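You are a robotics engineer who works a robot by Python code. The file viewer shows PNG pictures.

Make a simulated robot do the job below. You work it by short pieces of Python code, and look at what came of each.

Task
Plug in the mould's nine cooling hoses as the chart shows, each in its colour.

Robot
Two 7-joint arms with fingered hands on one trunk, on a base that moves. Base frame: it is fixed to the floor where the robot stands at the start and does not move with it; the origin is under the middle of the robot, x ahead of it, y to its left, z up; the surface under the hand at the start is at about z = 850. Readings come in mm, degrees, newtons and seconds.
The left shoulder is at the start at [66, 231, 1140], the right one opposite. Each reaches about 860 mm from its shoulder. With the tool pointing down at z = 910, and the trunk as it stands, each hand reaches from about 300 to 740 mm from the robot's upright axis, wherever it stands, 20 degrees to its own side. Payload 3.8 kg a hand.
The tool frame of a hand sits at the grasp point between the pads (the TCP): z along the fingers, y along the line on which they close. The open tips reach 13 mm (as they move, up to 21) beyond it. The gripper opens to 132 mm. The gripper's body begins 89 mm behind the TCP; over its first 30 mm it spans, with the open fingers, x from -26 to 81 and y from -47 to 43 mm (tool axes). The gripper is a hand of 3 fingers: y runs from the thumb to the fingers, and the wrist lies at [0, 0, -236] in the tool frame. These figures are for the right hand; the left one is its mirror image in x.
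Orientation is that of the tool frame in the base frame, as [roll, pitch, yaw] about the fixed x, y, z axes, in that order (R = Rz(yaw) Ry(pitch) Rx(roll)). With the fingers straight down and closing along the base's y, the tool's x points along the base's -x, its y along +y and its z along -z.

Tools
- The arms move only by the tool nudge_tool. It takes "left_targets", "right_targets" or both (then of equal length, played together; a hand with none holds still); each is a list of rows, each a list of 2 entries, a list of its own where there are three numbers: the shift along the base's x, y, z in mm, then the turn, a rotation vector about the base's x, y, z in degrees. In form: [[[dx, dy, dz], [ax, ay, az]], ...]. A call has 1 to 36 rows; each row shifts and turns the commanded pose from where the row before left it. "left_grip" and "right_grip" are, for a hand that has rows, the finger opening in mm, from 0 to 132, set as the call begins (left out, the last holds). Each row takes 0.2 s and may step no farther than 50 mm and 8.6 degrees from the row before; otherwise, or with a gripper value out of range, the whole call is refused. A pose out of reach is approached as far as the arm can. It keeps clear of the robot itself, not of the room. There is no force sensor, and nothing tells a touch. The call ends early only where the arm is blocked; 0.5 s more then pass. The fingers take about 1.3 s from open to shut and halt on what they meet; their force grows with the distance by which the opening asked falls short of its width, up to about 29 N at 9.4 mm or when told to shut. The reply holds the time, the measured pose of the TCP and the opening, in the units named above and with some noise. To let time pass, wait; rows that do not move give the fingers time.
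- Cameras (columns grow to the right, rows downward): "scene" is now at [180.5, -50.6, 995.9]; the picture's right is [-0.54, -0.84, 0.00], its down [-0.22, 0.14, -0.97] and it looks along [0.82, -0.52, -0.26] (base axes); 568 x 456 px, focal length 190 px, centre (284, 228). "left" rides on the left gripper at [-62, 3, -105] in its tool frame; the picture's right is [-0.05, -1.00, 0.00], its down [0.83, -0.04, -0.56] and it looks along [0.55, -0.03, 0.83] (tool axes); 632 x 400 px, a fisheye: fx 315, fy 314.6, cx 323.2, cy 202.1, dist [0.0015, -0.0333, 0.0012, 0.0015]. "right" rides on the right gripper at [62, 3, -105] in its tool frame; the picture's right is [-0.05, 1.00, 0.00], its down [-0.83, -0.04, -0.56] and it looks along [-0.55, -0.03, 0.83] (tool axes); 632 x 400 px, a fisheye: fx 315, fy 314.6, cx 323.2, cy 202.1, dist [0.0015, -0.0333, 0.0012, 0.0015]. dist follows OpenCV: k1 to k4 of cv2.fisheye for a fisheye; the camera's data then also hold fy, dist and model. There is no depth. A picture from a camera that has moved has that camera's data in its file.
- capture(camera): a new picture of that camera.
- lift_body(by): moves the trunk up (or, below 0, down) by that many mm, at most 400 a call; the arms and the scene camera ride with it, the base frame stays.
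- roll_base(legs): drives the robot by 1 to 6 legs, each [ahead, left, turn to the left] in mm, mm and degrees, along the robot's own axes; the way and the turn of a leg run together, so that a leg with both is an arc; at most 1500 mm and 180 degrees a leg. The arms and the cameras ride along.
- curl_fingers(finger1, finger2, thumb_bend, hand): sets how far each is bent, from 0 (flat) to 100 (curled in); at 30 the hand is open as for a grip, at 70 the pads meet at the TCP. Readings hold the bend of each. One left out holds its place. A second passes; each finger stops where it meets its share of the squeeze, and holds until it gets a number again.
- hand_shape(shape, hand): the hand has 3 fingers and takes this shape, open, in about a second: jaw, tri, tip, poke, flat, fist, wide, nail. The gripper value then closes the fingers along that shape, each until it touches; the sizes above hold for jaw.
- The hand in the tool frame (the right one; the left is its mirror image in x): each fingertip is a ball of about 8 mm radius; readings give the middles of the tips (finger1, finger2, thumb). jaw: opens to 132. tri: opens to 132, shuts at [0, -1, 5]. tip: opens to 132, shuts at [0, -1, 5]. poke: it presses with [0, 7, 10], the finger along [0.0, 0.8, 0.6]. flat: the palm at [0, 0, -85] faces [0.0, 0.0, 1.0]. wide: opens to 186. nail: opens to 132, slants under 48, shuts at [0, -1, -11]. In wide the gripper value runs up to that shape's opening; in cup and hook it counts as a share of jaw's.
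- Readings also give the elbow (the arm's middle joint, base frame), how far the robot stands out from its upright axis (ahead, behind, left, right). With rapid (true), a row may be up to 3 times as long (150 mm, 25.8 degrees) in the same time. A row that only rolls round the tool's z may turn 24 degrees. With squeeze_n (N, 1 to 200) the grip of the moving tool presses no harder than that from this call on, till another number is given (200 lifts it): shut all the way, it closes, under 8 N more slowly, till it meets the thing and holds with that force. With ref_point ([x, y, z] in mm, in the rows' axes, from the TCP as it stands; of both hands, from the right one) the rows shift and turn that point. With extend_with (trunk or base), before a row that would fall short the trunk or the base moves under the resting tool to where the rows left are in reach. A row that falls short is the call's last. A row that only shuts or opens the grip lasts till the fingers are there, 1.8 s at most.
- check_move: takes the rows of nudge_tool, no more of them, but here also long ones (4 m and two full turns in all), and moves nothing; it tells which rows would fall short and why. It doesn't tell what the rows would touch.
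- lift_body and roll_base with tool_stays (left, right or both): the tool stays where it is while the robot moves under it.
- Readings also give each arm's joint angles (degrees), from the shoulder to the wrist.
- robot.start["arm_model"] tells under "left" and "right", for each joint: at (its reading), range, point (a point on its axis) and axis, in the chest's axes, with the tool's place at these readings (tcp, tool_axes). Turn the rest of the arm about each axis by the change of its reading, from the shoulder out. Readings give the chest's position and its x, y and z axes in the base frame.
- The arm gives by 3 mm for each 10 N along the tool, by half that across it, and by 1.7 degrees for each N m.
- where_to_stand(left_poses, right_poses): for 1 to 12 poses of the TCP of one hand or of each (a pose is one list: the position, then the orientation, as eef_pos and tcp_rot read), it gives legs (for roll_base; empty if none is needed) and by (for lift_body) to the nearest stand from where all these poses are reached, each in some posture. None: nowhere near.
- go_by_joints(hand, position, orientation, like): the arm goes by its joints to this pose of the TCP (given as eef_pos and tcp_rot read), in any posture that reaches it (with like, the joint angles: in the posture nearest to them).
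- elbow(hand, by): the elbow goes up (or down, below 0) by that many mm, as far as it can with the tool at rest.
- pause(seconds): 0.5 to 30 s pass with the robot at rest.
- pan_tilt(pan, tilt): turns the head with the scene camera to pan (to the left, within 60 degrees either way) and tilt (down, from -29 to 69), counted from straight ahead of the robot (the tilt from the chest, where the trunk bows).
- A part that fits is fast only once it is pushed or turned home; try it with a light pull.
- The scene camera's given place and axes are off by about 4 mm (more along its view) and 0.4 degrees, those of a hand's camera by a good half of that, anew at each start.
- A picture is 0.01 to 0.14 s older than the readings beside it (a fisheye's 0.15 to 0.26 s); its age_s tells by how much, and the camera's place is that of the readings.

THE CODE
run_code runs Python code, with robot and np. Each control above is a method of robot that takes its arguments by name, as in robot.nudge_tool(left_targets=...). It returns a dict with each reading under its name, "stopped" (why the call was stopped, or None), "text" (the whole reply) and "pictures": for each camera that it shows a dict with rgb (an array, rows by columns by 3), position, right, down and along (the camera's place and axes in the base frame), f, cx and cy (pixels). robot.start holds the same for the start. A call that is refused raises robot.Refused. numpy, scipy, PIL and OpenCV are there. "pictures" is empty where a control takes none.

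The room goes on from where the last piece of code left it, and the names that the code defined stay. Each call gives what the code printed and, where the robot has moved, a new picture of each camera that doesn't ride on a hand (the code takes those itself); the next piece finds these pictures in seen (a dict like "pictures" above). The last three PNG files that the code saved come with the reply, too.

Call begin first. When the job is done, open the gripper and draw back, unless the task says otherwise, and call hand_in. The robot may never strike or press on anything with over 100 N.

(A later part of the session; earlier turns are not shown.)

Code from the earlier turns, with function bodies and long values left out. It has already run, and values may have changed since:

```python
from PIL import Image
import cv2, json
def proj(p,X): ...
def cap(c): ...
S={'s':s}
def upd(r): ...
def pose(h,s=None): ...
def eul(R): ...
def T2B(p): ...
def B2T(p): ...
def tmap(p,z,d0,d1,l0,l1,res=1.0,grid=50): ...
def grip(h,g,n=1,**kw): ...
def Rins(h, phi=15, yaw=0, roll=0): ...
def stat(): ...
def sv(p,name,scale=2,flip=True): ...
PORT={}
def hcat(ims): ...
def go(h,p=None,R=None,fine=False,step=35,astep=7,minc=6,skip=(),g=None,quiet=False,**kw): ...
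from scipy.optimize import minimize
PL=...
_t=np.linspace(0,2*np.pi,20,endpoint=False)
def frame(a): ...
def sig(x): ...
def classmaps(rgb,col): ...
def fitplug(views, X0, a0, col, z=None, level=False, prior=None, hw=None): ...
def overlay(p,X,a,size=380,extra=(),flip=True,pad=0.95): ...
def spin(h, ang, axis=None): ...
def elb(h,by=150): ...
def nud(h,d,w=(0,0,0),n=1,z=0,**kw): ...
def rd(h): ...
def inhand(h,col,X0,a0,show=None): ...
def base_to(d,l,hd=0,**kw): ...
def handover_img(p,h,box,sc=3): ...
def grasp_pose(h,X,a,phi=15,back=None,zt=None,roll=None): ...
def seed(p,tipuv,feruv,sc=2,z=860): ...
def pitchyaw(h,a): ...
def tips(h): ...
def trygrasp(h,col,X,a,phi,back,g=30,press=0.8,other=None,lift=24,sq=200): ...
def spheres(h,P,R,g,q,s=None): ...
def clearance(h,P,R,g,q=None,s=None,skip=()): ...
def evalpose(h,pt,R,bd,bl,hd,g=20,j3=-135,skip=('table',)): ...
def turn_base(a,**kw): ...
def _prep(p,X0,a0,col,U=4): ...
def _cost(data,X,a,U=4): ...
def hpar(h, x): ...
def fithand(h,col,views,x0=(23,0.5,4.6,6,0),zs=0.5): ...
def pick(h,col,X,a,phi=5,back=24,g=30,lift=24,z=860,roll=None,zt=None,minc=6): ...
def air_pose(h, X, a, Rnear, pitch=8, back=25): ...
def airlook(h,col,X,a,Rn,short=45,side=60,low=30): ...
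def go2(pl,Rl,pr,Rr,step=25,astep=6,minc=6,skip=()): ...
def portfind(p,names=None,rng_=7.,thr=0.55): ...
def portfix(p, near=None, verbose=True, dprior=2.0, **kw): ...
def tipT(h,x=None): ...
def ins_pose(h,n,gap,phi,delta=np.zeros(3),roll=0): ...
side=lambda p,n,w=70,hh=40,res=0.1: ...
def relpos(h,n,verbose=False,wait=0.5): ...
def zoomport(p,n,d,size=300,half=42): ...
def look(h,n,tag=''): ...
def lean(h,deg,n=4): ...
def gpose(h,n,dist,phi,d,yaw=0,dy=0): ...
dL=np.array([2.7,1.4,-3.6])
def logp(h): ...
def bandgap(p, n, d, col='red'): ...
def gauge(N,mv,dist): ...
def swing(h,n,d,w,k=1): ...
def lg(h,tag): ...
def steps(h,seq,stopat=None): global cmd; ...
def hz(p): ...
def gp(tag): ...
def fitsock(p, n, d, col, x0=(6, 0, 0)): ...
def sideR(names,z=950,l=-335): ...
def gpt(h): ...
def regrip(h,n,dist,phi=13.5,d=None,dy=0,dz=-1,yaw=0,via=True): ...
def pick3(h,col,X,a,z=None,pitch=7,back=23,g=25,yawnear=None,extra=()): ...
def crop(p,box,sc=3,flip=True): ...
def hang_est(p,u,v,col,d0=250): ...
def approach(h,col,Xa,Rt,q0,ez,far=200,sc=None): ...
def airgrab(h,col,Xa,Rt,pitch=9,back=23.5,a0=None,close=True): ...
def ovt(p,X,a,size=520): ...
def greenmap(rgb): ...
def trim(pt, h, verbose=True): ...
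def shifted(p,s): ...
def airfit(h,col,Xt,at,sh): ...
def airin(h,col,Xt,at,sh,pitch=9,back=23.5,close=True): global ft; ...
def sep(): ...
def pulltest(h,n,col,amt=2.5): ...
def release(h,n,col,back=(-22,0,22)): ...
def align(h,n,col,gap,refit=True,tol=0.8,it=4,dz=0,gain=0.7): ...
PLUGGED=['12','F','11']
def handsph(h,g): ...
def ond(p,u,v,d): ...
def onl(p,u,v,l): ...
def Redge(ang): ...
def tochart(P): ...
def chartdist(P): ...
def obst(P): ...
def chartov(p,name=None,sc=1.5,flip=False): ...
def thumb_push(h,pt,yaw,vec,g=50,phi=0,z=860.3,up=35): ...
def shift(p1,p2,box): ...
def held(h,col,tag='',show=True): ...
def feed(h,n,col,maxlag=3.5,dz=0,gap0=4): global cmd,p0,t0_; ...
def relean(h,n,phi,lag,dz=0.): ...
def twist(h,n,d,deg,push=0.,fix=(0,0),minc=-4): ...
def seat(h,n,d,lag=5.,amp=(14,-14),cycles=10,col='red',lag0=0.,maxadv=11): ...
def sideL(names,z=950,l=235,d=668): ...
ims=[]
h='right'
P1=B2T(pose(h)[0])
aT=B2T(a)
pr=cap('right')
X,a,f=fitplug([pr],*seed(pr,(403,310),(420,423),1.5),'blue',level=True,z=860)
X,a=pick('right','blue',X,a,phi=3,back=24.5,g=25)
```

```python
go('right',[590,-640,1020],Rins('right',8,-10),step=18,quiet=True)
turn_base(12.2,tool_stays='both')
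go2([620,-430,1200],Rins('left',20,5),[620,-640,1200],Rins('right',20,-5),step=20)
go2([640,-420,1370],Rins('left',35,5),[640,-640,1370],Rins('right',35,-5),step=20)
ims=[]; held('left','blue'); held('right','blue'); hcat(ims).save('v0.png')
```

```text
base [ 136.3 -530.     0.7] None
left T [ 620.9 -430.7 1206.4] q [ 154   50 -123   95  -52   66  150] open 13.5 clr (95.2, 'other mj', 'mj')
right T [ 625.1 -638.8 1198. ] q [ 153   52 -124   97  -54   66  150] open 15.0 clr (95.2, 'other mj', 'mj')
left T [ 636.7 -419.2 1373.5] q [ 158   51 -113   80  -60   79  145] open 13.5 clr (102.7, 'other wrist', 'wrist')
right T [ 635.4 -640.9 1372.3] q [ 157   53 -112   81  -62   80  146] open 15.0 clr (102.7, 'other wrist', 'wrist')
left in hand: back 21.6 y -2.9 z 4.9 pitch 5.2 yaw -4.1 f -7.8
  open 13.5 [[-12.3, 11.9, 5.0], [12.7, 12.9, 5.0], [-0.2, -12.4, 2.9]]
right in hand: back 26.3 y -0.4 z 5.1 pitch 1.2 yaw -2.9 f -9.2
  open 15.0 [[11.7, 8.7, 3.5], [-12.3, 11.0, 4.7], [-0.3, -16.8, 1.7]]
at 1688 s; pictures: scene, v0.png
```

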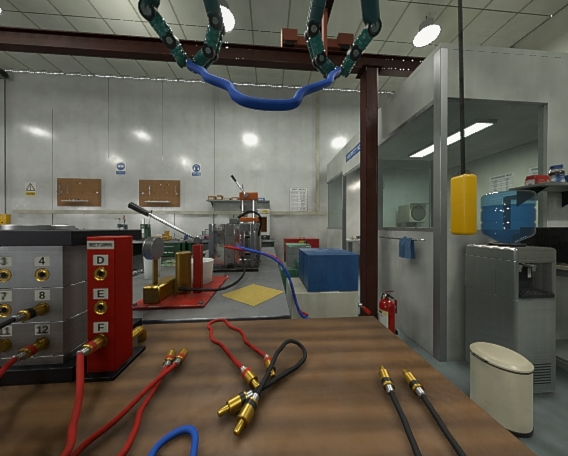

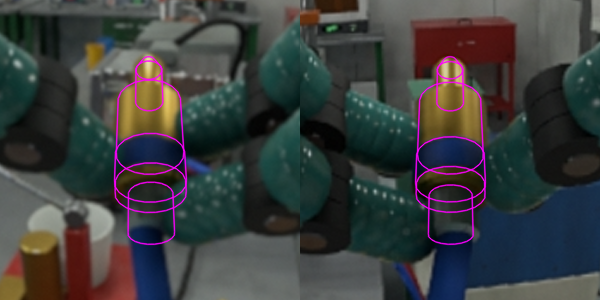

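```python
P,R=gpose('right','9',22,13.5,np.zeros(3))
for bl,hd in [(60,0),(60,10),(60,18)]: print(bl,hd,evalpose('right',P,R,134,bl,hd),evalpose('left',[640,250,1000],Rins('left',8,5),134,bl,hd),evalpose('left',*gpose('left','B',22,13.5,np.zeros(3)),134,bl,hd))
base_to(133,50); upd(robot.pause(seconds=0.5)); chartov(cap('scene')).save('v0.png'); stat()
```

```text
60 0 (82, [124, 21, -132, 79, -53, 40, 150]) (193, [130, 53, -131, 98, -59, 51, 143]) (138, [131, 31, -134, 86, -51, 42, 144])
60 10 (94, [125, 34, -135, 91, -64, 38, 162]) (193, [130, 37, -132, 86, -47, 49, 131]) (132, [129, 19, -130, 74, -44, 46, 134])
60 18 (102, [128, 41, -142, 100, -68, 34, 169]) (192, [130, 26, -131, 76, -38, 51, 123]) (124, [128, 10, -126, 62, -41, 51, 128])
base [131.3  53.5   1.4] None
t 1694.6 base [131.3  53.7   1.4] chest [ 112.    53.  1183.7]
  left [ 627.9  174.3 1372. ] q [157.6, 51.2, -113.3, 79.5, -60.4, 79.1, 145.1] elbow [ 287.4  363.6 1491.9] open 13.5 clear 385
  right [ 630.5  -48.3 1372.2] q [157.3, 53.0, -112.1, 81.3, -62.3, 80.2, 146.2] elbow [ 305.1 -255.7 1489.9] open 15.0 clear 336
at 1695 s; pictures: scene, v0.png
```

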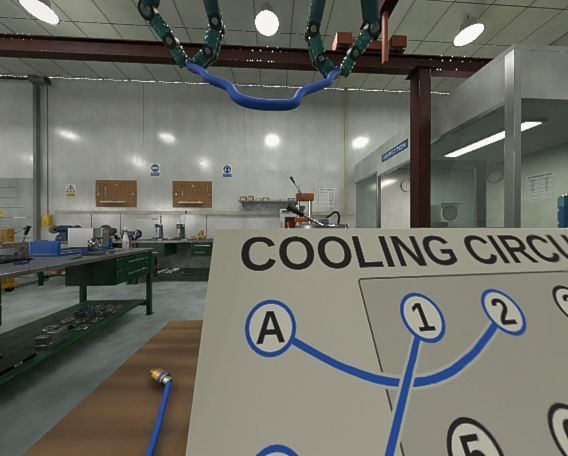

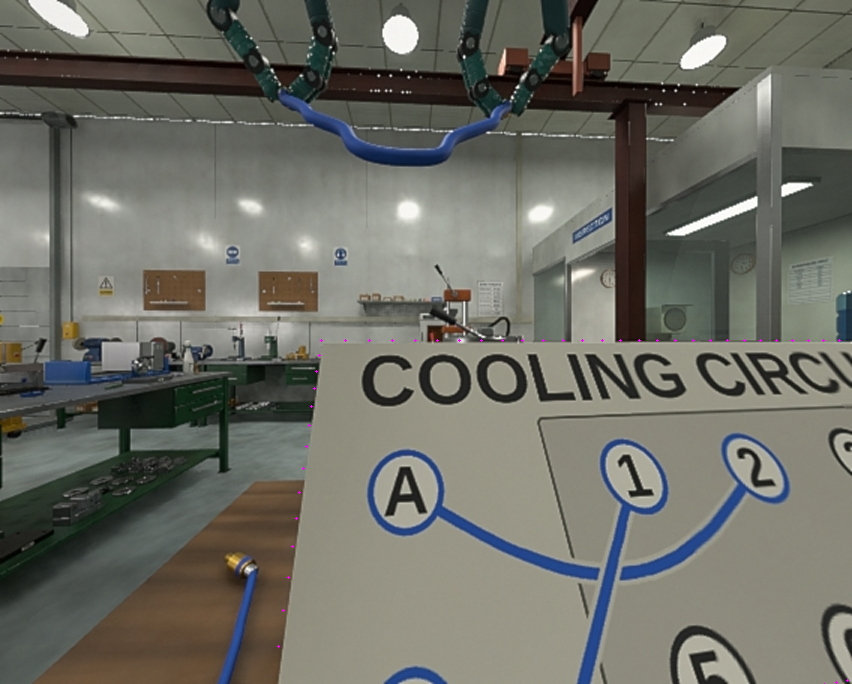

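```python
go2([640,320,1300],Rins('left',30,8),[635,105,1300],Rins('right',30,-5),step=20)
go2([640,320,1140],Rins('left',20,8),[635,105,1140],Rins('right',18,-8),step=20)
ims=[Image.fromarray(cap('scene')['rgb'])]
elb('right')
go2([640,290,1030],Rins('left',12,8),[635,70,1010],Rins('right',8,-5),step=15)
ims.append(Image.fromarray(cap('scene')['rgb'])); hcat(ims).save('v1.png')
ims=[]; held('left','blue'); held('right','blue'); hcat(ims).save('v0.png'); sv(cap('right'),'v2.png',1.5)
```

```text
left T [ 638.3  320.  1299.9] q [ 148   70 -114   90  -69   78  137] open 13.5 clr (93.0, 'other wrist', 'wrist')
right T [ 636.6  104.7 1302.1] q [ 149   29 -108   66  -58   79  155] open 15.0 clr (93.0, 'other wrist', 'wrist')
left T [ 641.8  320.  1140.5] q [ 136   70 -120   99  -70   65  143] open 13.5 clr (100.3, 'other mj', 'mj')
right T [ 635.3  104.5 1138.8] q [ 138   28 -111   76  -57   69  164] open 15.0 clr (45.7, 'top', 'tip')
right elbow [ 339.2  -62.5 1452. ] q [ 153   16 -140   76  -22   55  145] None
left T [ 641.2  287.4 1032.9] q [ 125   62 -120   98  -70   59  146] open 13.5 clr (91.4, 'blue', 'mj')
right T [ 637.6   70.7 1011.4] q [ 137   20 -135   79  -32   50  145] open 15.0 clr (30.6, 'top', 'box')
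left in hand: back 21.6 y -3.4 z 5.1 pitch 5.6 yaw -3.3 f -11.8
  open 13.5 [[-12.3, 11.9, 5.0], [12.7, 12.9, 5.0], [-0.3, -12.3, 1.4]]
right in hand: back 25.7 y -2.0 z 4.9 pitch 3.1 yaw -3.1 f -11.9
  open 15.0 [[11.7, 8.7, 3.5], [-12.3, 11.0, 4.7], [-0.3, -16.8, 1.7]]
at 1705 s; pictures: scene, v1.png, v0.png, v2.png
```

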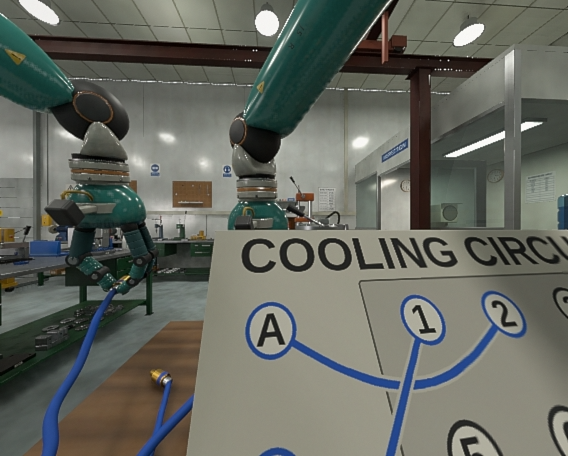

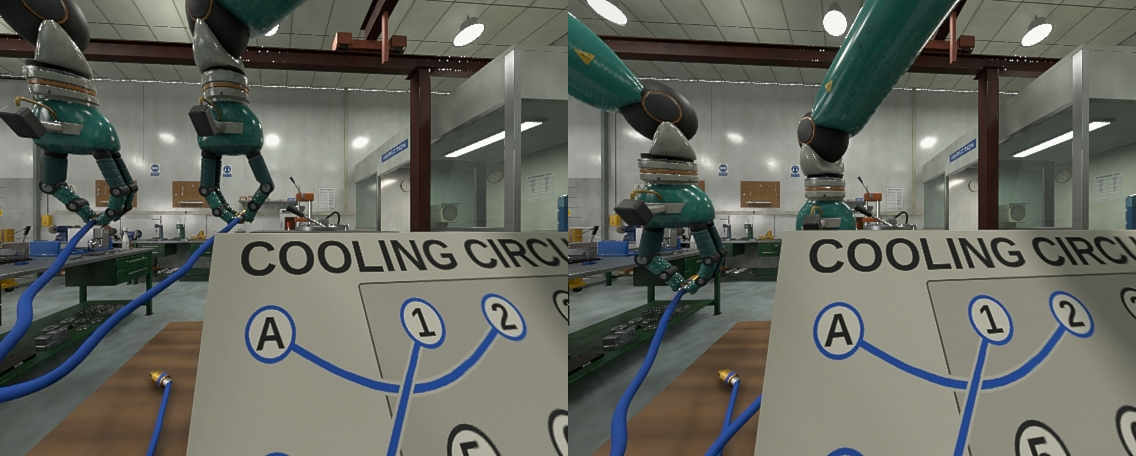

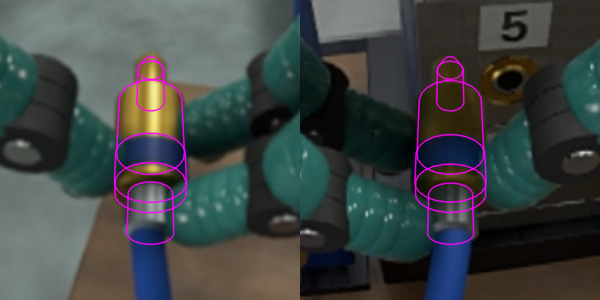

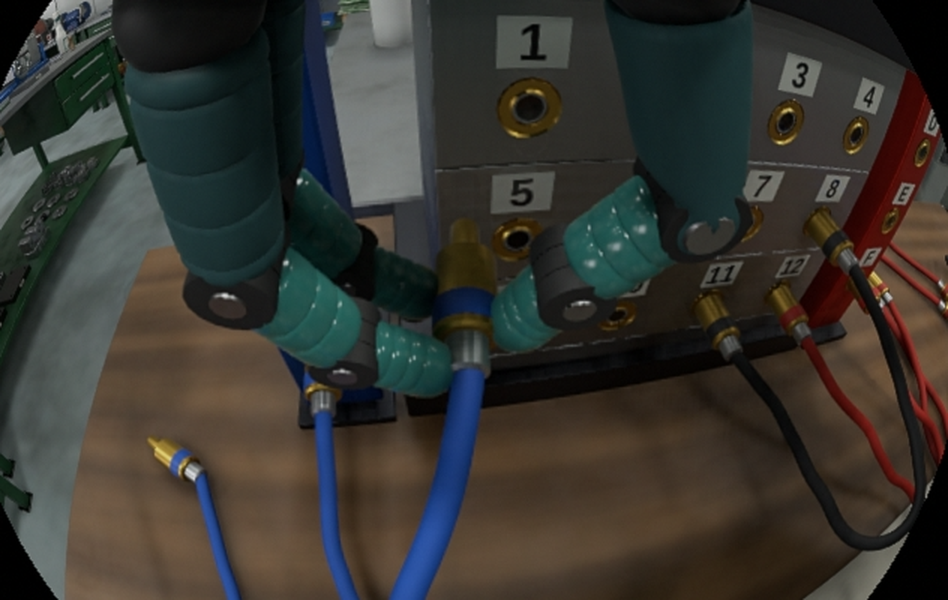

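```python
h='right'; n='9'; ims=[]
P,R=ins_pose(h,n,19,6.5)
go2([640,265,1000],Rins('left',10,8),P+[-3,0,15],R,step=12,astep=3,skip=('table',))
go(h,P,R,step=8,fine=True,skip=('table',),quiet=True); held(h,'blue')
p,d=align(h,n,'blue',17,refit=False); ims.append(zoomport(p,n,d,300))
assert S['s'][h+'_opening']>9
lag,g_,d=feed(h,n,'blue'); hcat(ims).save('v0.png')
```

```text
left T [ 638.5  266.9 1001.5] q [ 123   57 -121   97  -69   56  148] open 13.5 clr (75.1, 'blue', 'mj')
right T [638.8  37.  932.9] q [ 128   22 -136   83  -40   42  140] open 15.0 clr (34.3, 'top', 'box')
right in hand: back 23.0 y -0.8 z 5.3 pitch 3.5 yaw -3.5 f -11.8
  open 15.0 [[11.7, 8.7, 3.5], [-12.3, 11.0, 4.7], [-0.3, -16.8, 1.7]]
 gap 17 err [-4.5  1.1  1.3] axis [99.8 -0.3  5.7] d [-0.  -0.2  0. ] 2
 gap 17 err [-0.8  0.4 -0.3] axis [99.8 -0.3  5.7] d [-0.2 -0.8 -0.9] 2
 gap 4 err [-13.7   0.2  -0.5] axis [99.8 -0.3  5.7] d [-0.4 -0.5 -0.7] 2
 gap 4 err [-0.4  2.3  0.2] axis [99.8 -0.3  5.7] d [ 0.9 -0.8  0.2] 2
 gap 4 err [-1.5 -1.6  1.2] axis [99.8 -0.3  5.7] d [ 2.2  0.5 -0.8] 3
 gap 4 err [-1.6 -0.1 -0.4] axis [99.8 -0.3  5.7] d [ 2.5 -0.3 -0.6] 3
depth/lag -4.6/1.0 -0.6/-1.0 -0.2/0.6 1.7/0.7 3.0/1.4 3.0/3.4 3.5/4.2
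fed grasp pt - port [-32.9   1.1  -2.8] lean 6.5 open 15.0 [[11.7, 8.7, 3.5], [-12.3, 11.0, 4.7], [-0.3, -16.8, 1.7]]
bandgap 9.8 [(4.3, 'mould', 'box'), (12.6, 'top', 'neck')]
at 1723 s; pictures: scene, v0.png
```

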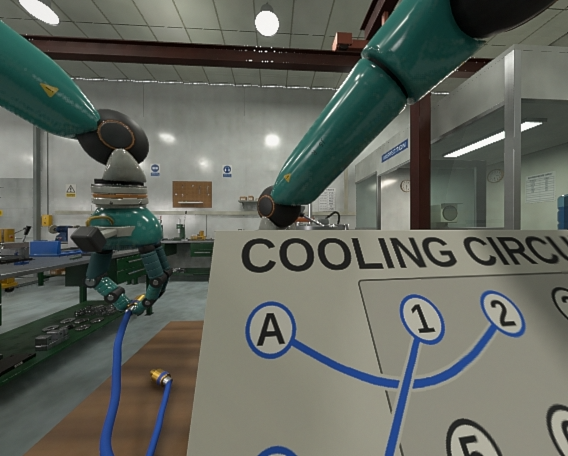

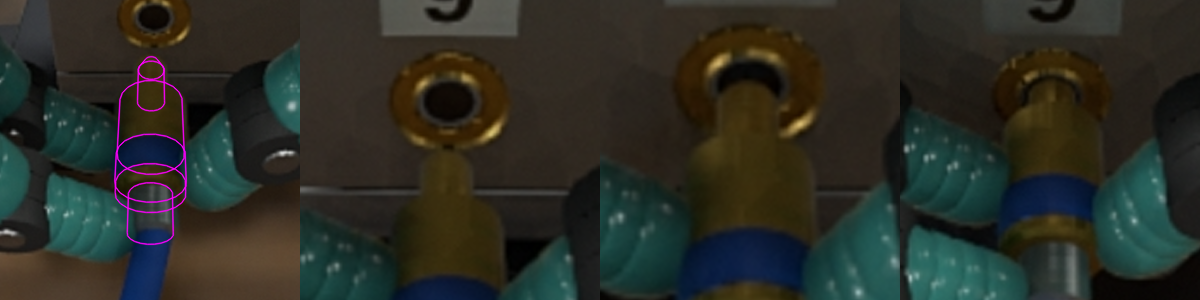

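```python
ims=[]
g_,p,d=relean(h,n,13,lag,dz=2.0); print('bandgap',bandgap(p,n,d,'blue'))
if abs(g_[2])>1.2 or abs(g_[1]-1)>1.5: nud(h,[0,np.clip(1-g_[1],-2,2)*0.6,np.clip(-g_[2]-0.3,-2,2)*0.8])
adv=seat(h,n,None,amp=(14,-14),col='blue',lag0=0.7,maxadv=11.5)
g_,p,d=look(h,n); print('bandgap',bandgap(p,n,d,'blue'),clearance(h,*pose(h),12,S['s'][h+'_joint angles'],S['s'],('table',))[:2]); hcat(ims).save('v0.png')
```

```text
leaned grasp pt - port [-31.6  -0.7   0.2] lean 12.9 open 11.7 [[11.7, 10.2, 5.0], [-12.2, 9.4, 5.5], [-0.1, -15.8, 2.7]]
bandgap 9.299999999999905
TROUBLE 12.4
pushed 3.2 4.5(-1.8,-0.3) 5.8(-0.8,-0.1) 6.5(-1.5,0.6) 8.5(2.9,2.1) 9.2(-0.4,1.9) 9.9(2.8,2.7) 11.9(0.3,2.9) end 11.5 lag 3.3
 grasp pt - port [-20.6   4.3   1.3] lean 13.0 open 11.7 [[12.4, 10.1, 5.9], [-11.5, 6.0, 3.7], [-0.2, -17.2, 2.8]]
bandgap 5.799999999999919 [(1.5, 'mould', 'tip'), (16.8, 'top', 'neck')]
at 1747 s; pictures: scene, v0.png
```

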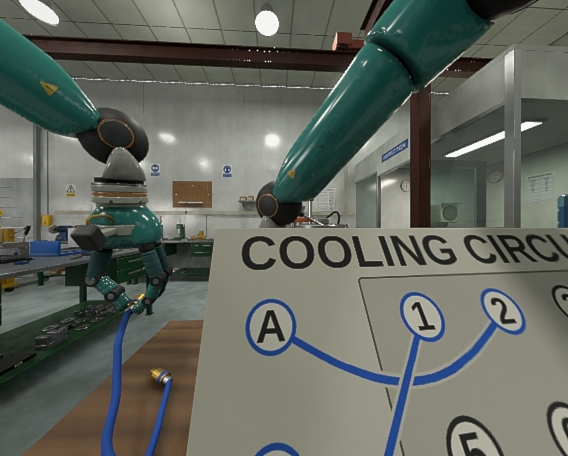

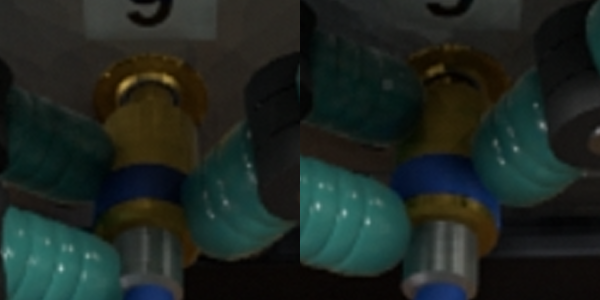

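```python
def reseat(h,n,col,phi=13.5,dist=28.5,dy=None,dz=-1.0,amp=(14,-14),back=6,lag=0.):
    grip(h,26,n=3); nud(h,[-back-lag,0,0],n=2)
    d=regrip(h,n,dist,phi=phi,dy=(-2.5 if h=='left' else 0.3) if dy is None else dy,dz=dz,via=False); b0=bandgap(cap(h),n,d,col); print('bandgap',b0)
    if S['s'][h+'_opening']<9: raise RuntimeError('regrip missed')
    adv=seat(h,n,None,amp=amp,col=col,maxadv=9)
    g_,p,d=look(h,n); b=bandgap(p,n,d,col); print('bandgap %.1f'%b,clearance(h,*pose(h),12,S['s'][h+'_joint angles'],S['s'],('table',))[:2]); return b
ims=[]; b=reseat(h,n,'blue',back=9); hcat(ims).save('v0.png')
```

```text
gripped grasp pt - port [-26.5   1.    0.2] lean 13.3 open 11.6 [[12.1, 10.7, 5.0], [-11.8, 12.1, 5.2], [-0.2, -14.4, 1.6]]
bandgap 5.099999999999923
TROUBLE 12.1
pushed 0.4 0.8(-1.6,-0.5) 1.6(-0.7,-0.6) 1.8(-1.5,0.7) 3.0(-0.2,1.3) 4.0(-1.0,2.5) 6.4(1.4,3.7) 8.1(-1.7,2.5) 10.3(0.6,3.5) end 9.9 lag 3.3
 grasp pt - port [-16.8  -1.3   1.1] lean 13.7 open 12.3 [[11.6, 14.9, 6.6], [-12.3, 12.1, 6.3], [0.5, -12.5, 3.4]]
bandgap 2.3 [(-2.7, 'mould', 'tip'), (15.7, 'top', 'neck')]
at 1780 s; pictures: scene, v0.png
```

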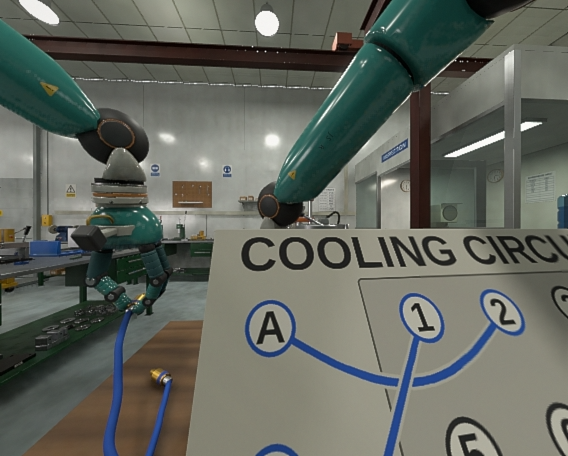

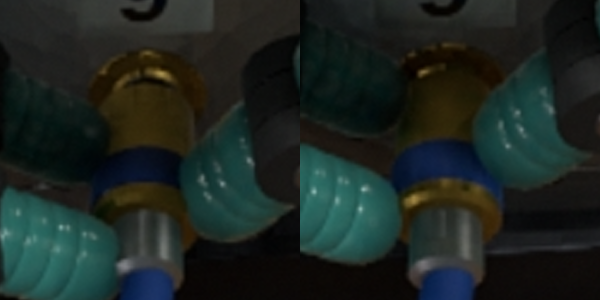

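```python
ims=[]; grip(h,26,n=3); nud(h,[-10,0,0],n=3); g_,p,d=look(h,n,'open'); b=bandgap(p,n,d,'blue'); print('bandgap',b)
b=reseat(h,n,'blue',back=0.5,dist=23+max(b,0),dz=-2.8); hcat(ims).save('v0.png')
```

```text
open grasp pt - port [-28.9   0.2   1.4] lean 13.5 open 26.0 [[11.8, 21.0, 5.5], [-12.1, 20.8, 4.9], [-0.5, -22.3, 3.6]]
bandgap 1.7999999999999332
gripped grasp pt - port [-25.8  -0.   -2.1] lean 13.4 open 11.0 [[12.3, 9.8, 5.0], [-11.6, 14.0, 5.0], [-0.1, -14.2, 3.3]]
bandgap -0.10000000000005826
pushed 0.3 2.9(-0.6,-0.5) 4.6(-2.0,-0.7) 4.8(-0.7,-1.7) 5.3(-1.7,-0.5) 5.8(-1.0,-1.0) 5.6(-1.6,-1.0) 5.6(-2.3,-1.6) end 6.0 lag 4.7
 grasp pt - port [-19.7  -0.2  -3.3] lean 13.3 open 11.8 [[11.0, 10.4, 4.6], [-11.4, 13.7, 4.8], [-0.7, -13.4, 2.9]]
bandgap -2.3 [(-0.6, 'mould', 'tip'), (18.5, 'top', 'neck')]
at 1814 s; pictures: scene, v0.png
```

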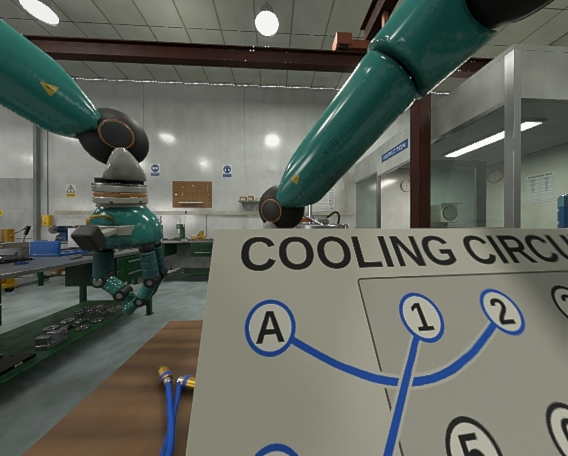

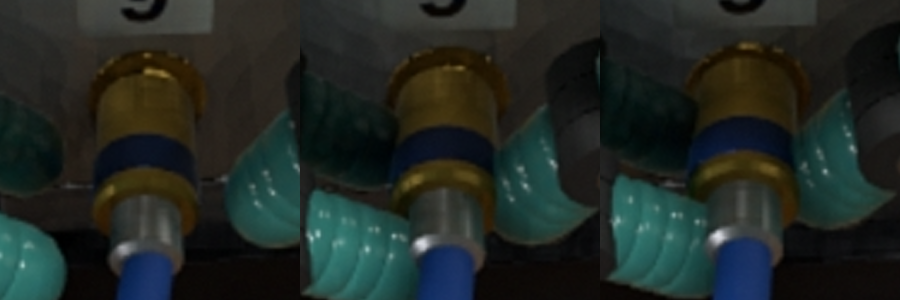

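```python
ims=[]
pulltest(h,n,'blue'); p=release(h,n,'blue',back=(-22,0,26)); PLUGGED.append('9'); hcat(ims).save('v2.png')
go('right',[635,0,1150],Rins('right',12,0),step=25,quiet=True); go('right',[600,-200,1260],Rins('right',8,10),quiet=True)
go('left',[590,220,1060],Rins('left',-20,0),g=100)
upd(robot.pause(seconds=0.6)); pl=cap('left'); sv(pl,'v0.png'); tmap(pl,858,330,790,0,350,0.6).save('v1.png')
```

```text
pull: moved 0.3 of 2.5 bandgap -2.4
released: bandgap -1.3
left T [ 590.5  221.9 1058.7] err [ 0.5  1.9 -1.3] ang 0.4 q [ 119   46 -111   72  -43   92  126] open 98.3 clr (69.0, 'blue', 'px') path 57.5
at 1829 s; pictures: scene, v2.png, v0.png, v1.png
```

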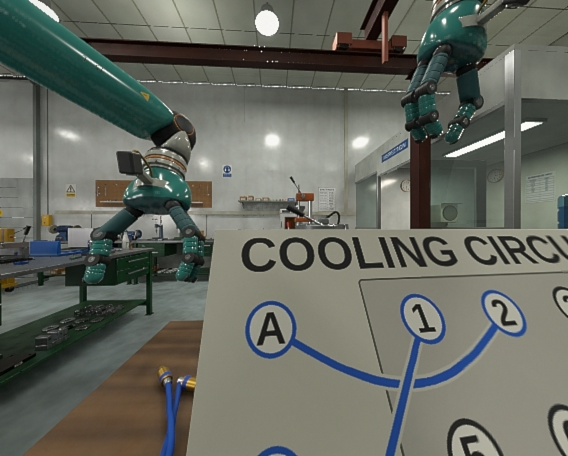

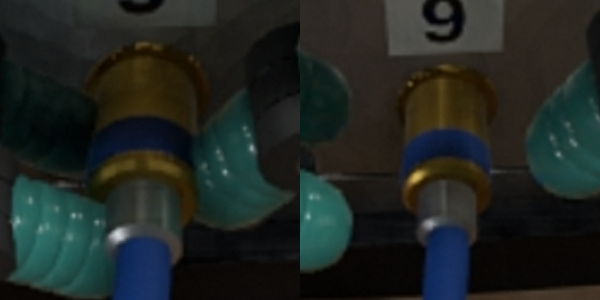

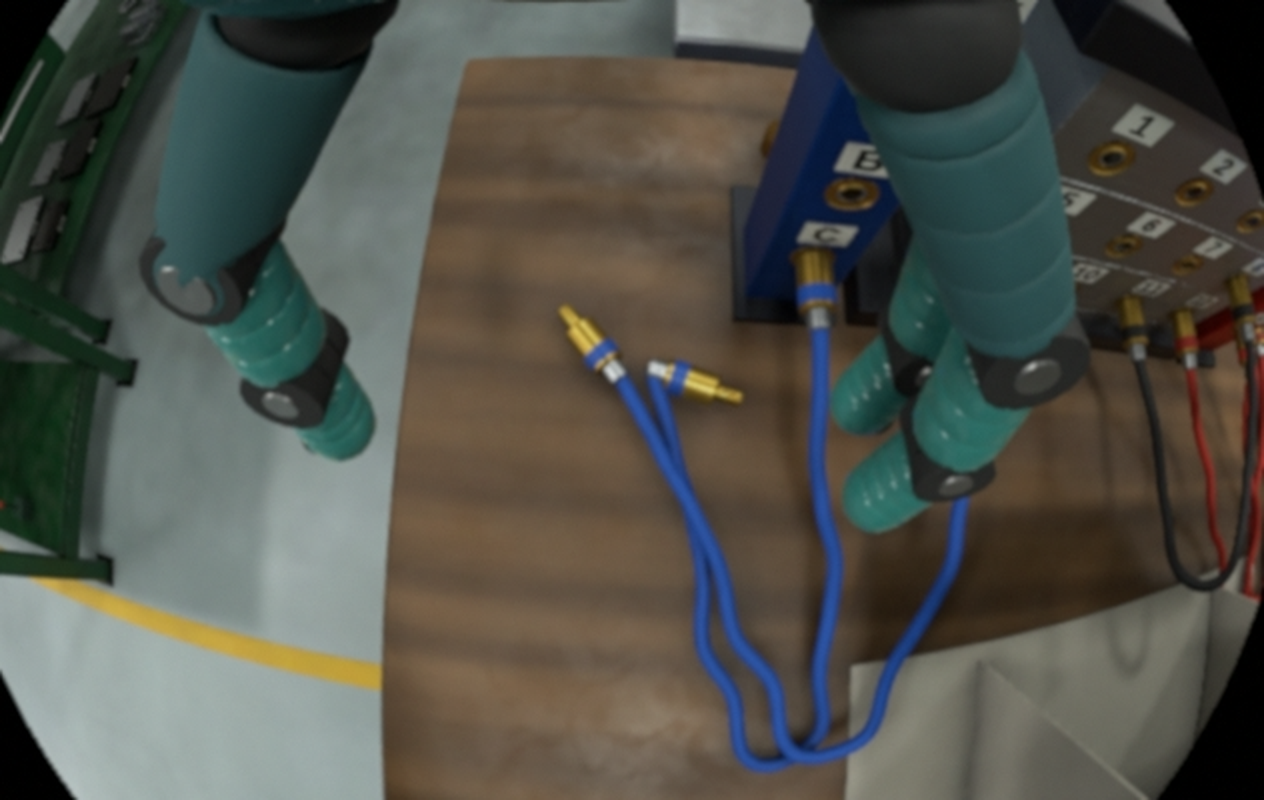

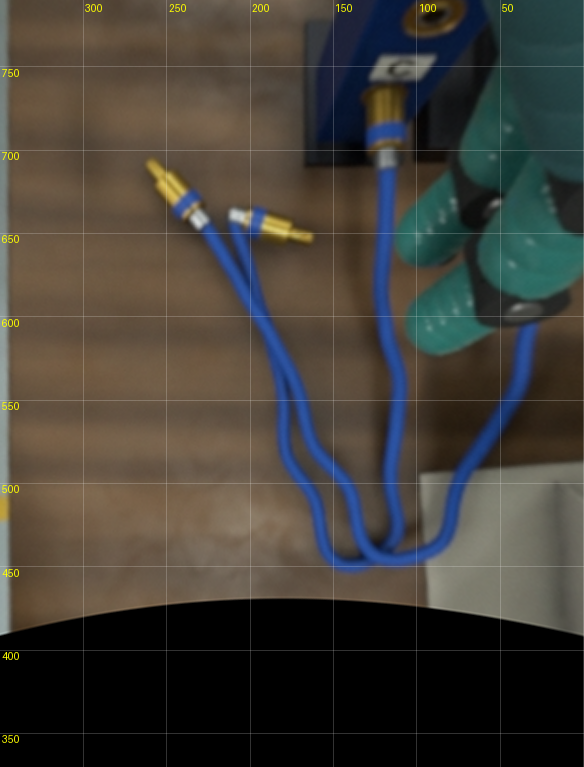

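```python
crop(pl,(270,140,450,395),4).save('v0.png')
X,a,f=fitplug([pl],*seed(pl,(563,308),(613,372)),'blue',level=True,z=860); print(B2T(X),B2T(a)*100,f)
XC,aC,f=fitplug([pl],*seed(pl,(740,398),(658,370)),'blue',level=True,z=860); print(B2T(XC),B2T(aC)*100,f)
Pg,Rg,yaw,rl=grasp_pose('right',X,a,phi=3,back=23.5); print(Pg,yaw)
for hd in [10,20,28]: print(hd,evalpose('right',Pg,Rg,132,55,hd),evalpose('right',*gpose('right','B',22,13.5,np.zeros(3)),132,55,hd))
```

```text
[682.3 251.9 860. ] [75.  66.1  0. ] -5.827309358074725
[649.9 176.5 860. ] [-30.8 -95.1   0. ] -6.017919579095041
[664.5 236.6 864.7] 41.37861311964244
10 (-2, [102, 0, -113, 28, -50, 68, 99]) (126, [129, 22, -131, 76, -48, 48, 155])
20 (58, [110, 16, -128, 55, -38, 53, 107]) (135, [131, 34, -135, 88, -56, 46, 165])
28 (72, [112, 27, -132, 68, -40, 46, 113]) (139, [135, 41, -143, 97, -56, 41, 169])
at 1829 s; pictures: v0.png
```

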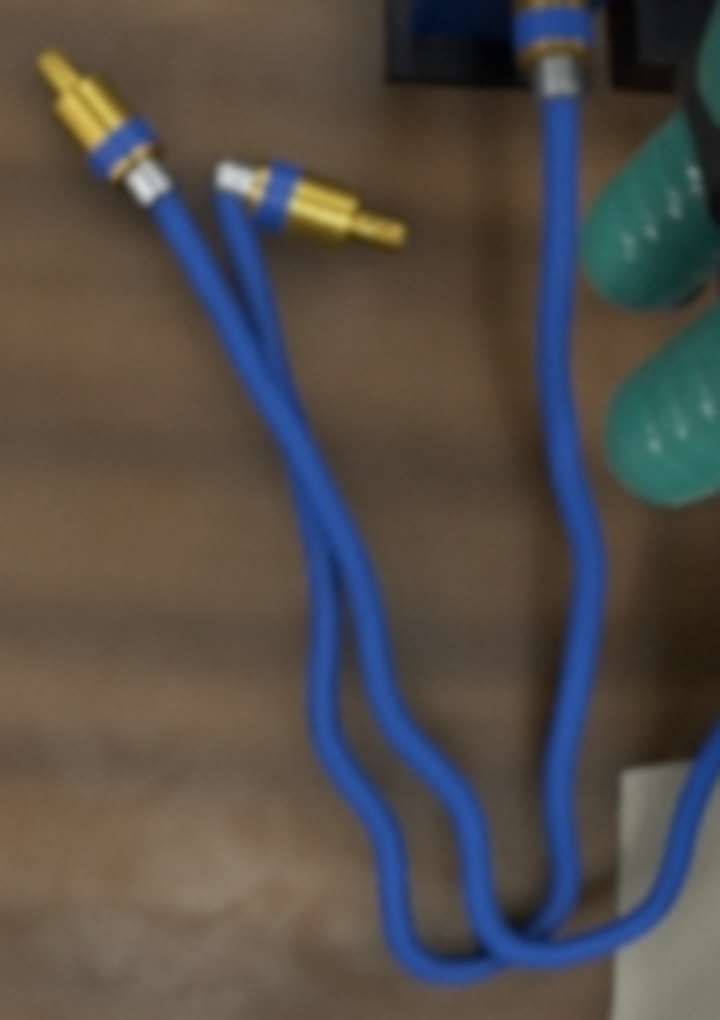

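```python
go('left',[560,300,1250],Rins('left',5,0),g=28,quiet=True)
turn_base(19); stat()
h='right'
go(h,[620,150,1230],Rins(h,5,30),g=26,quiet=True); elb(h)
go(h,[650,232,1130],Rins(h,4,41),quiet=True); elb(h)
go(h,Pg+[0,0,70],Rg)
X,a=pick(h,'blue',X,a,phi=3,back=24,g=25)
```

```text
base [128.7  55.8  20.9] None
t 1832.5 base [128.7  55.8  20.9] chest [ 116.    47.9 1180.5]
  left [ 453.   429.3 1250.9] q [145.1, 70.5, -110.0, 90.0, -51.9, 94.3, 130.0] elbow [ 150.8  503.9 1429. ] open 27.5 clear 434
  right [ 654.7  -27.8 1259.8] q [150.3, 70.2, -120.8, 85.2, -50.2, 89.6, 114.5] elbow [ 435.  -269.5 1436.8] open 29.2 clear 249
right elbow [ 398.6  -83.9 1482.2] q [ 154   34 -143   71  -17   77  109] None
right elbow [ 435.    11.6 1406.9] q [ 143   19 -146   56  -10   73   97] None
right T [664.  235.9 933.6] err [-0.6 -0.7 -1.1] ang 0.4 q [ 118   22 -127   60  -38   57  108] open 26.5 clr (30.9, 'blue', 'mj') path 31.3
plug [681.1 249.  860. ] [75.7 65.4  0. ] -14.6
aim [662.8 233.4 864.7] 40.8 3.5
right T [664.2 234.3 867.9] err [ 1.5  0.9 -0.8] ang 0.4 q [ 110   18 -128   56  -39   54  108] open 24.5 clr (18.4, 'blue', 'fore') path 19.8
tips z [860.6 861.9 859.8]
right [664.3 233.3 864.7] [176.7, 2.5, -160.1] open 12.9 [[11.6, 11.5, 5.3], [-11.4, 13.7, 5.3], [0.1, -14.4, 3.9]]
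right [663.5 234.6 889.2] [176.6, 2.5, -160.1] open 12.9 [[11.6, 11.5, 5.3], [-11.4, 13.7, 5.3], [0.1, -14.4, 3.9]]
right in hand: back 24.7 y 0.3 z 4.7 pitch 5.8 yaw -3.6 f -15.3
at 1853 s; pictures: scene, v0.png
```

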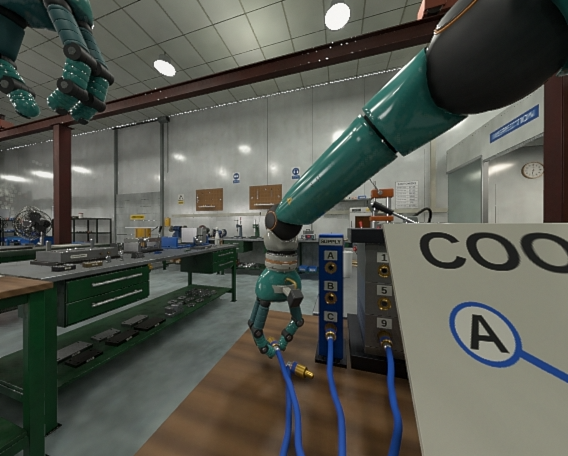

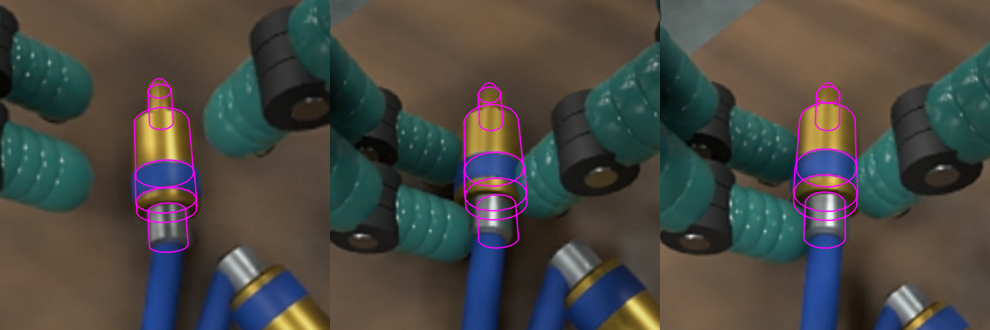

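```python
n='B'; ims=[]
go(h,[645,205,965],Rins(h,7,25),step=14,astep=4,quiet=True)
P,R=ins_pose(h,n,19,7.5); go(h,P+[-3,8,0],R,step=12,astep=4,quiet=True); held(h,'blue')
P,R=ins_pose(h,n,17,7.5); go(h,P,R,step=8,fine=True)
p,d=align(h,n,'blue',17,refit=False); ims.append(zoomport(p,n,d,300))
assert S['s'][h+'_opening']>9
lag,g_,d=feed(h,n,'blue'); hcat(ims).save('v0.png')
```

```text
right in hand: back 24.6 y 1.1 z 4.9 pitch 6.1 yaw -4.4 f -10.1
  open 12.9 [[11.6, 11.5, 5.3], [-11.4, 13.7, 5.3], [0.1, -14.4, 3.9]]
right T [645.5 133.9 980.1] err [0.6 2.  0.3] ang 0.4 q [ 135   35 -138   93  -46   45  156] open 12.9 clr (30.6, 'blue', 'box') path 30.5
 gap 17 err [-0.1  2.3  0.6] axis [100.    0.2   3.1] d [ 0.7 -0.4 -0.3] 7
 gap 17 err [-2.6  0.1 -1.4] axis [100.    0.2   3.1] d [ 1.  -0.4  0.5] 7
 gap 17 err [ 1.7 -1.2  2. ] axis [100.    0.1   3.1] d [ 0.5  0.3 -0.7] 7
 gap 17 err [ 0.2 -0.7 -1.6] axis [100.    0.3   3.1] d [0.4 1.  0.4] 7
 gap 17 err [-1.4 -0.4  2.1] axis [100.    0.3   3.1] d [ 1.1  0.8 -0.6] 7
 gap 4 err [-14.5  -0.5   2. ] axis [100.    0.3   3.1] d [ 1.1  0.8 -0.6] 7
 gap 4 err [-0.1  1.6 -0.1] axis [99.9  0.4  3.1] d [ 0.7 -0.4 -0.3] 7
 gap 4 err [ 0.3 -0.2 -0.4] axis [100.    0.1   2.9] d [ 0.6  0.3 -0.7] 7
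depth/lag -2.8/1.1 -0.1/0.4 0.9/1.3 3.7/0.6 5.3/0.9 7.1/1.2 8.4/1.9 10.6/1.7
fed grasp pt - port [-28.2  -0.3  -2.8] lean 7.7 open 12.9 [[11.6, 11.5, 5.3], [-11.4, 13.7, 5.3], [0.1, -14.4, 3.9]]
bandgap 6.6 [(2.6, 'blue', 'box'), (10.4, 'top', 'palm')]
at 1873 s; pictures: scene, v0.png
```

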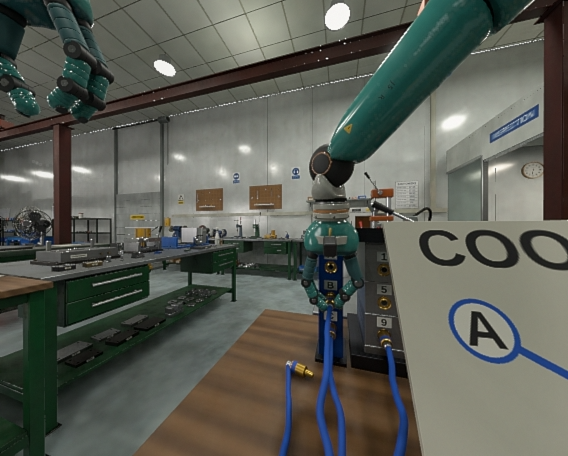

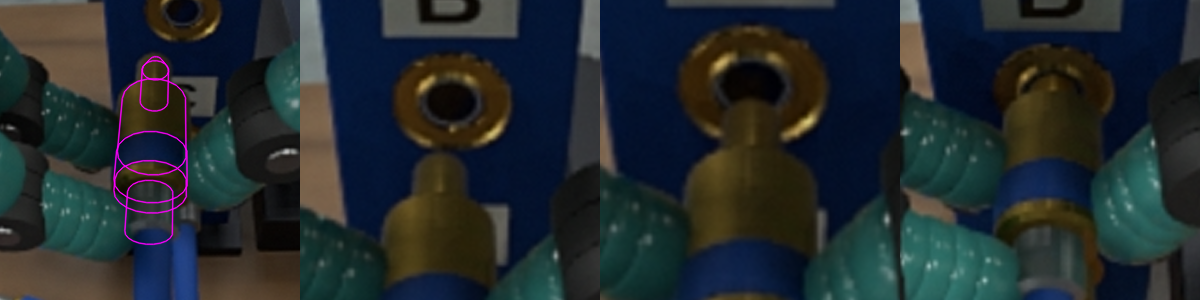

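```python
ims=[]
nud(h,[-lag+0.5,0,1.0]); grip(h,26,n=3); nud(h,[-12,0,20],n=3)
turn_base(-13,tool_stays='right'); elb(h)
b=reseat(h,n,'blue',back=0.5,dist=29,dz=-2.8); hcat(ims).save('v0.png')
```

```text
base [127.9  52.2   8. ] None
right elbow [ 437.7  -51.9 1376.4] q [ 136   17 -140   72  -25   51  135] None
gripped grasp pt - port [-28.5   1.1  -2.4] lean 13.4 open 11.4 [[12.4, 7.7, 4.6], [-12.4, 9.9, 5.2], [-0.3, -17.0, 3.0]]
bandgap 9.599999999999905
TROUBLE 9.5
pushed 0.5 -0.3(0.6,-0.9) -0.4(1.4,-1.0) 1.0(-1.5,2.6) 2.6(2.2,2.6) 3.3(-0.7,3.7) 5.0(3.0,3.2) 6.8(0.1,4.9) end 5.5 lag 4.5
 grasp pt - port [-24.1   2.8   3. ] lean 13.8 open 10.5 [[12.3, 7.3, 4.2], [-12.3, 8.4, 3.9], [0.1, -15.9, 3.7]]
bandgap 10.4 [(4.4, 'blue', 'tip'), (21.1, 'top', 'palm')]
at 1909 s; pictures: scene, v0.png
```

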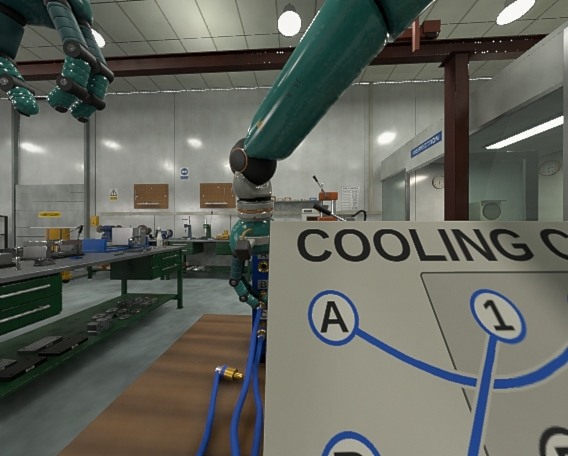

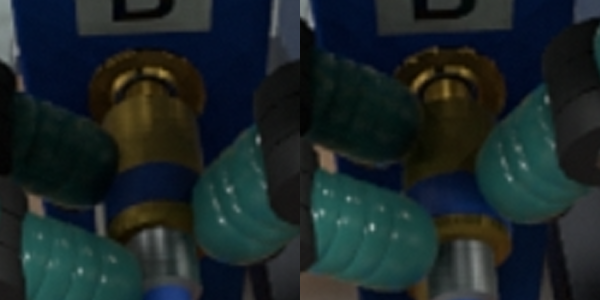

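```python
def fitsock(p,n,d,col,g0=7.):
    c=PORT[n]+d+[3,0,0]
    def un(x):
        a_=np.array([1,np.tan(np.radians(x[1])),np.tan(np.radians(x[2]))]); a_/=np.linalg.norm(a_); return T2B(c-(x[0]+3)*a_),T2B(a_)
    data=_prep(p,*un([g0,0,0]),col); U=4
    def cost(x):
        X_,a_=un(x); p_,o,M,sz=data; lab=np.zeros(M.shape[1:],np.uint8); a2,u,v=frame(a_); ring=np.cos(_t)[:,None]*u+np.sin(_t)[:,None]*v
        for cc,s0,s1,r0,r1 in sorted([q_ for q_ in PL if max(q_[1],q_[2])<=0.01],key=lambda q_:-max(q_[1],q_[2])):
            uv=proj(p_,np.vstack([X_+a_*s0+r0*ring,X_+a_*s1+r1*ring])); poly=cv2.convexHull(uv.astype(np.float32))[:,0]
            cv2.fillConvexPoly(lab,np.round(((poly-o+0.5)*U-0.5)*16).astype(np.int32),{'b':1,'s':2,'c':3}[cc],cv2.LINE_8,4)
        return -sum(M[k][lab==k].sum() for k in (1,2,3))/U**2/sz
    best=None
    for st in [[g0,0,0],[g0,0,8]]:
        o=minimize(cost,st,method='Nelder-Mead',options=dict(initial_simplex=np.vstack([st,st+np.diag([2,4,5.])]),xatol=0.1,fatol=1e-3,maxfev=200))
        if best is None or o.fun<best.fun: best=o
    print('in socket: gap %.1f yaw %.1f up %.1f'%tuple(best.x),'f %.1f'%best.fun); return un(best.x)+(best.x,)
print(PL)
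ims=[]; grip(h,30,n=3); nud(h,[-10,-1.5,6],n=3); g_,p,d=look(h,n,'open'); X,a,xs=fitsock(p,n,d,'blue'); ims.append(overlay(p,X,a,300,pad=0.8)); hcat(ims).save('v0.png'); sv(p,'v1.png',1.5)
```

```text
[('b', 11.5, 15, 3.5, 1.8), ('b', 0, 11.5, 3.5, 3.5), ('b', -17, 0, 8, 8), ('c', -25, -17, 8.2, 8.2), ('b', -28, -25, 8, 8), ('s', -38, -28, 5, 5)]
open grasp pt - port [-32.9   0.2   4.1] lean 13.6 open 31.1 [[11.4, 24.2, 5.4], [-11.7, 22.0, 4.6], [-0.1, -23.8, 3.8]]
in socket: gap -2.0 yaw -0.2 up 30.8 f -13.7
at 1913 s; pictures: scene, v0.png, v1.png
```

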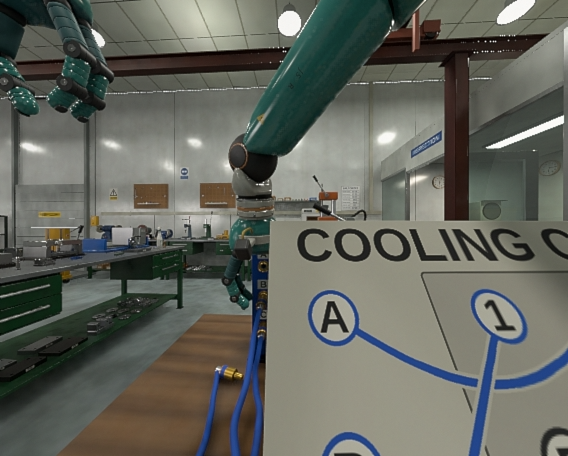

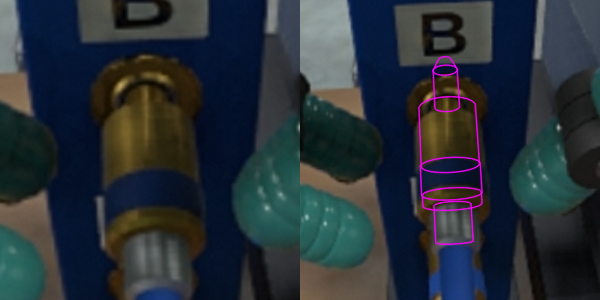

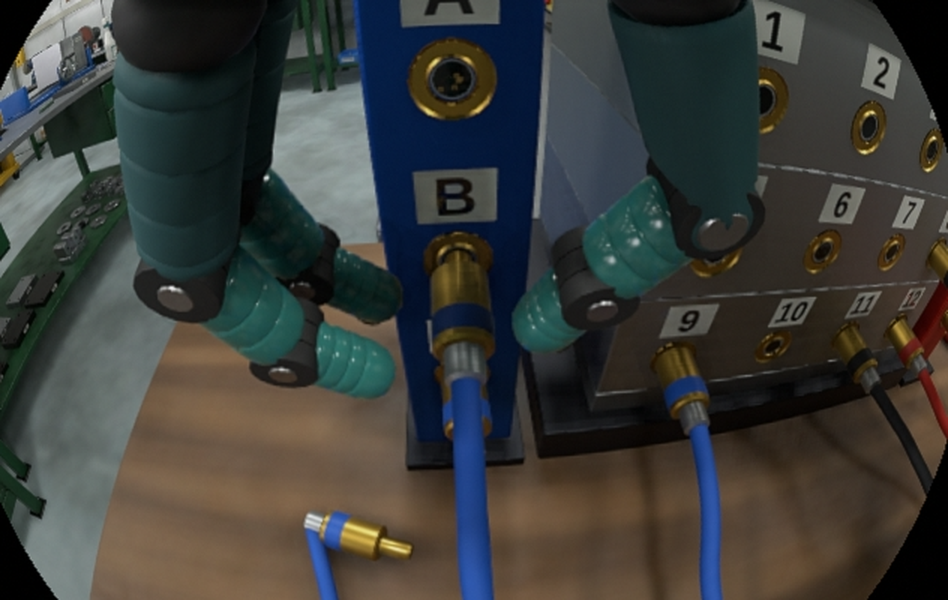

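```python
nud(h,[-5,0,35],n=4)
go('left',[620,330,1100],Rins('left',10,-50),g=50,quiet=True)
go('left',[675,275,985],Rins('left',28,-86),step=20)
upd(robot.pause(seconds=0.7)); pl=cap('left'); hcat([side(pl,k,90,50,0.14) for k in ['B','C']]).save('v0.png')
```

```text
left T [672.5 277.2 981.4] err [-2.5  2.2 -3.6] ang 0.2 q [ 97  54 -90  67 -49  68  20] open 49.8 clr (85.2, 'other dj', 'dj') path 77.6
at 1919 s; pictures: scene, v0.png
```

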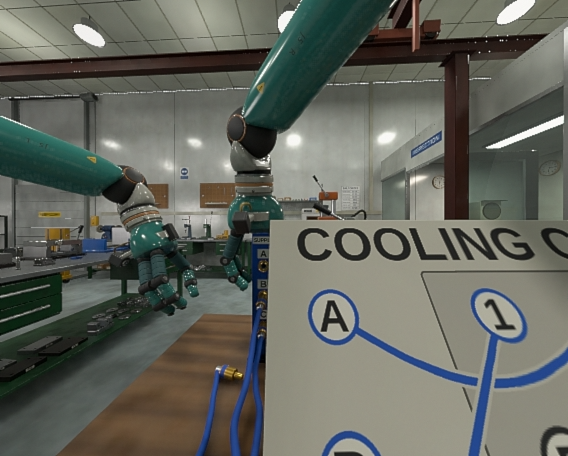

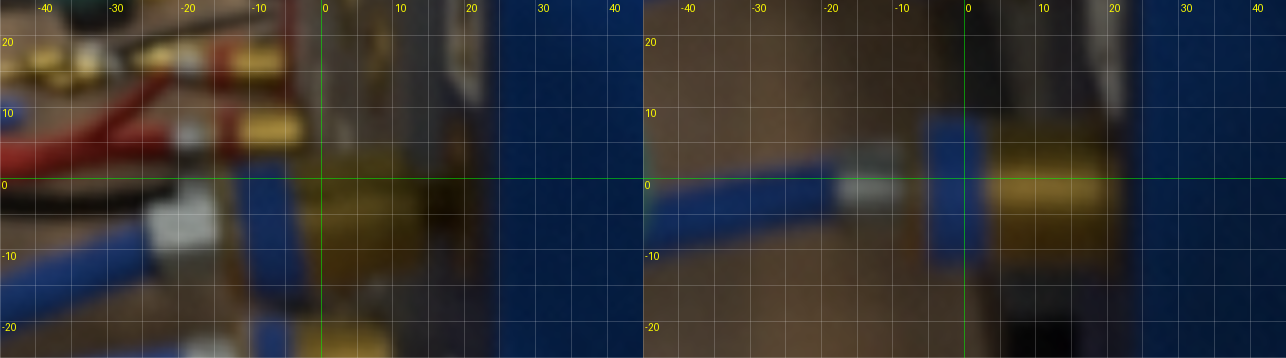

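```python
def regrip2(h,n,dist,phi=13.5,dy=0,dz=-5,up=2.5,via=False):
    P,R=gpose(h,n,dist,phi,np.zeros(3) if h=='right' else dL,dy=dy); P=P+[0,0,dz]
    if via: go(h,P+[-4,0,26],R,step=15,minc=-2,quiet=True,g=26,skip=('table',))
    go(h,P,R,step=7,fine=True,minc=-4,skip=('table',),quiet=True)
    for it in range(2):
        e,p,d=relpos(h,n); g=gpt(h)-PORT[n]-d; er=np.array([-dist,dy,dz])-g
        if np.abs(er).max()<1.0: break
        nud(h,er*0.75,z=1)
    grip(h,0,n=7,squeeze_n=6); look(h,n,'soft')
    if up: nud(h,[0.5,0,up],n=3,z=1)
    grip(h,0,n=4,squeeze_n=200); g_,p,d=look(h,n,'gripped'); return p,d
go('left',[675,300,990],quiet=True)
ims=[]; p,d=regrip2(h,n,28.5,dy=0,dz=-5,up=2.5,via=True); print(bandgap(p,n,d,'blue'))
hcat(ims).save('v0.png'); side(cap('left'),n,90,50,0.14).save('v1.png')
```

```text
soft grasp pt - port [-28.5   0.7  -4.7] lean 13.3 open 11.8 [[11.4, 11.0, 5.1], [-11.8, 14.1, 5.6], [0.9, -16.8, 3.9]]
gripped grasp pt - port [-28.1  -1.8  -6.2] lean 13.1 open 12.5 [[11.5, 9.3, 5.8], [-12.1, 13.7, 5.4], [0.0, -14.4, 3.2]]
8.19999999999991
at 1930 s; pictures: scene, v0.png, v1.png
```

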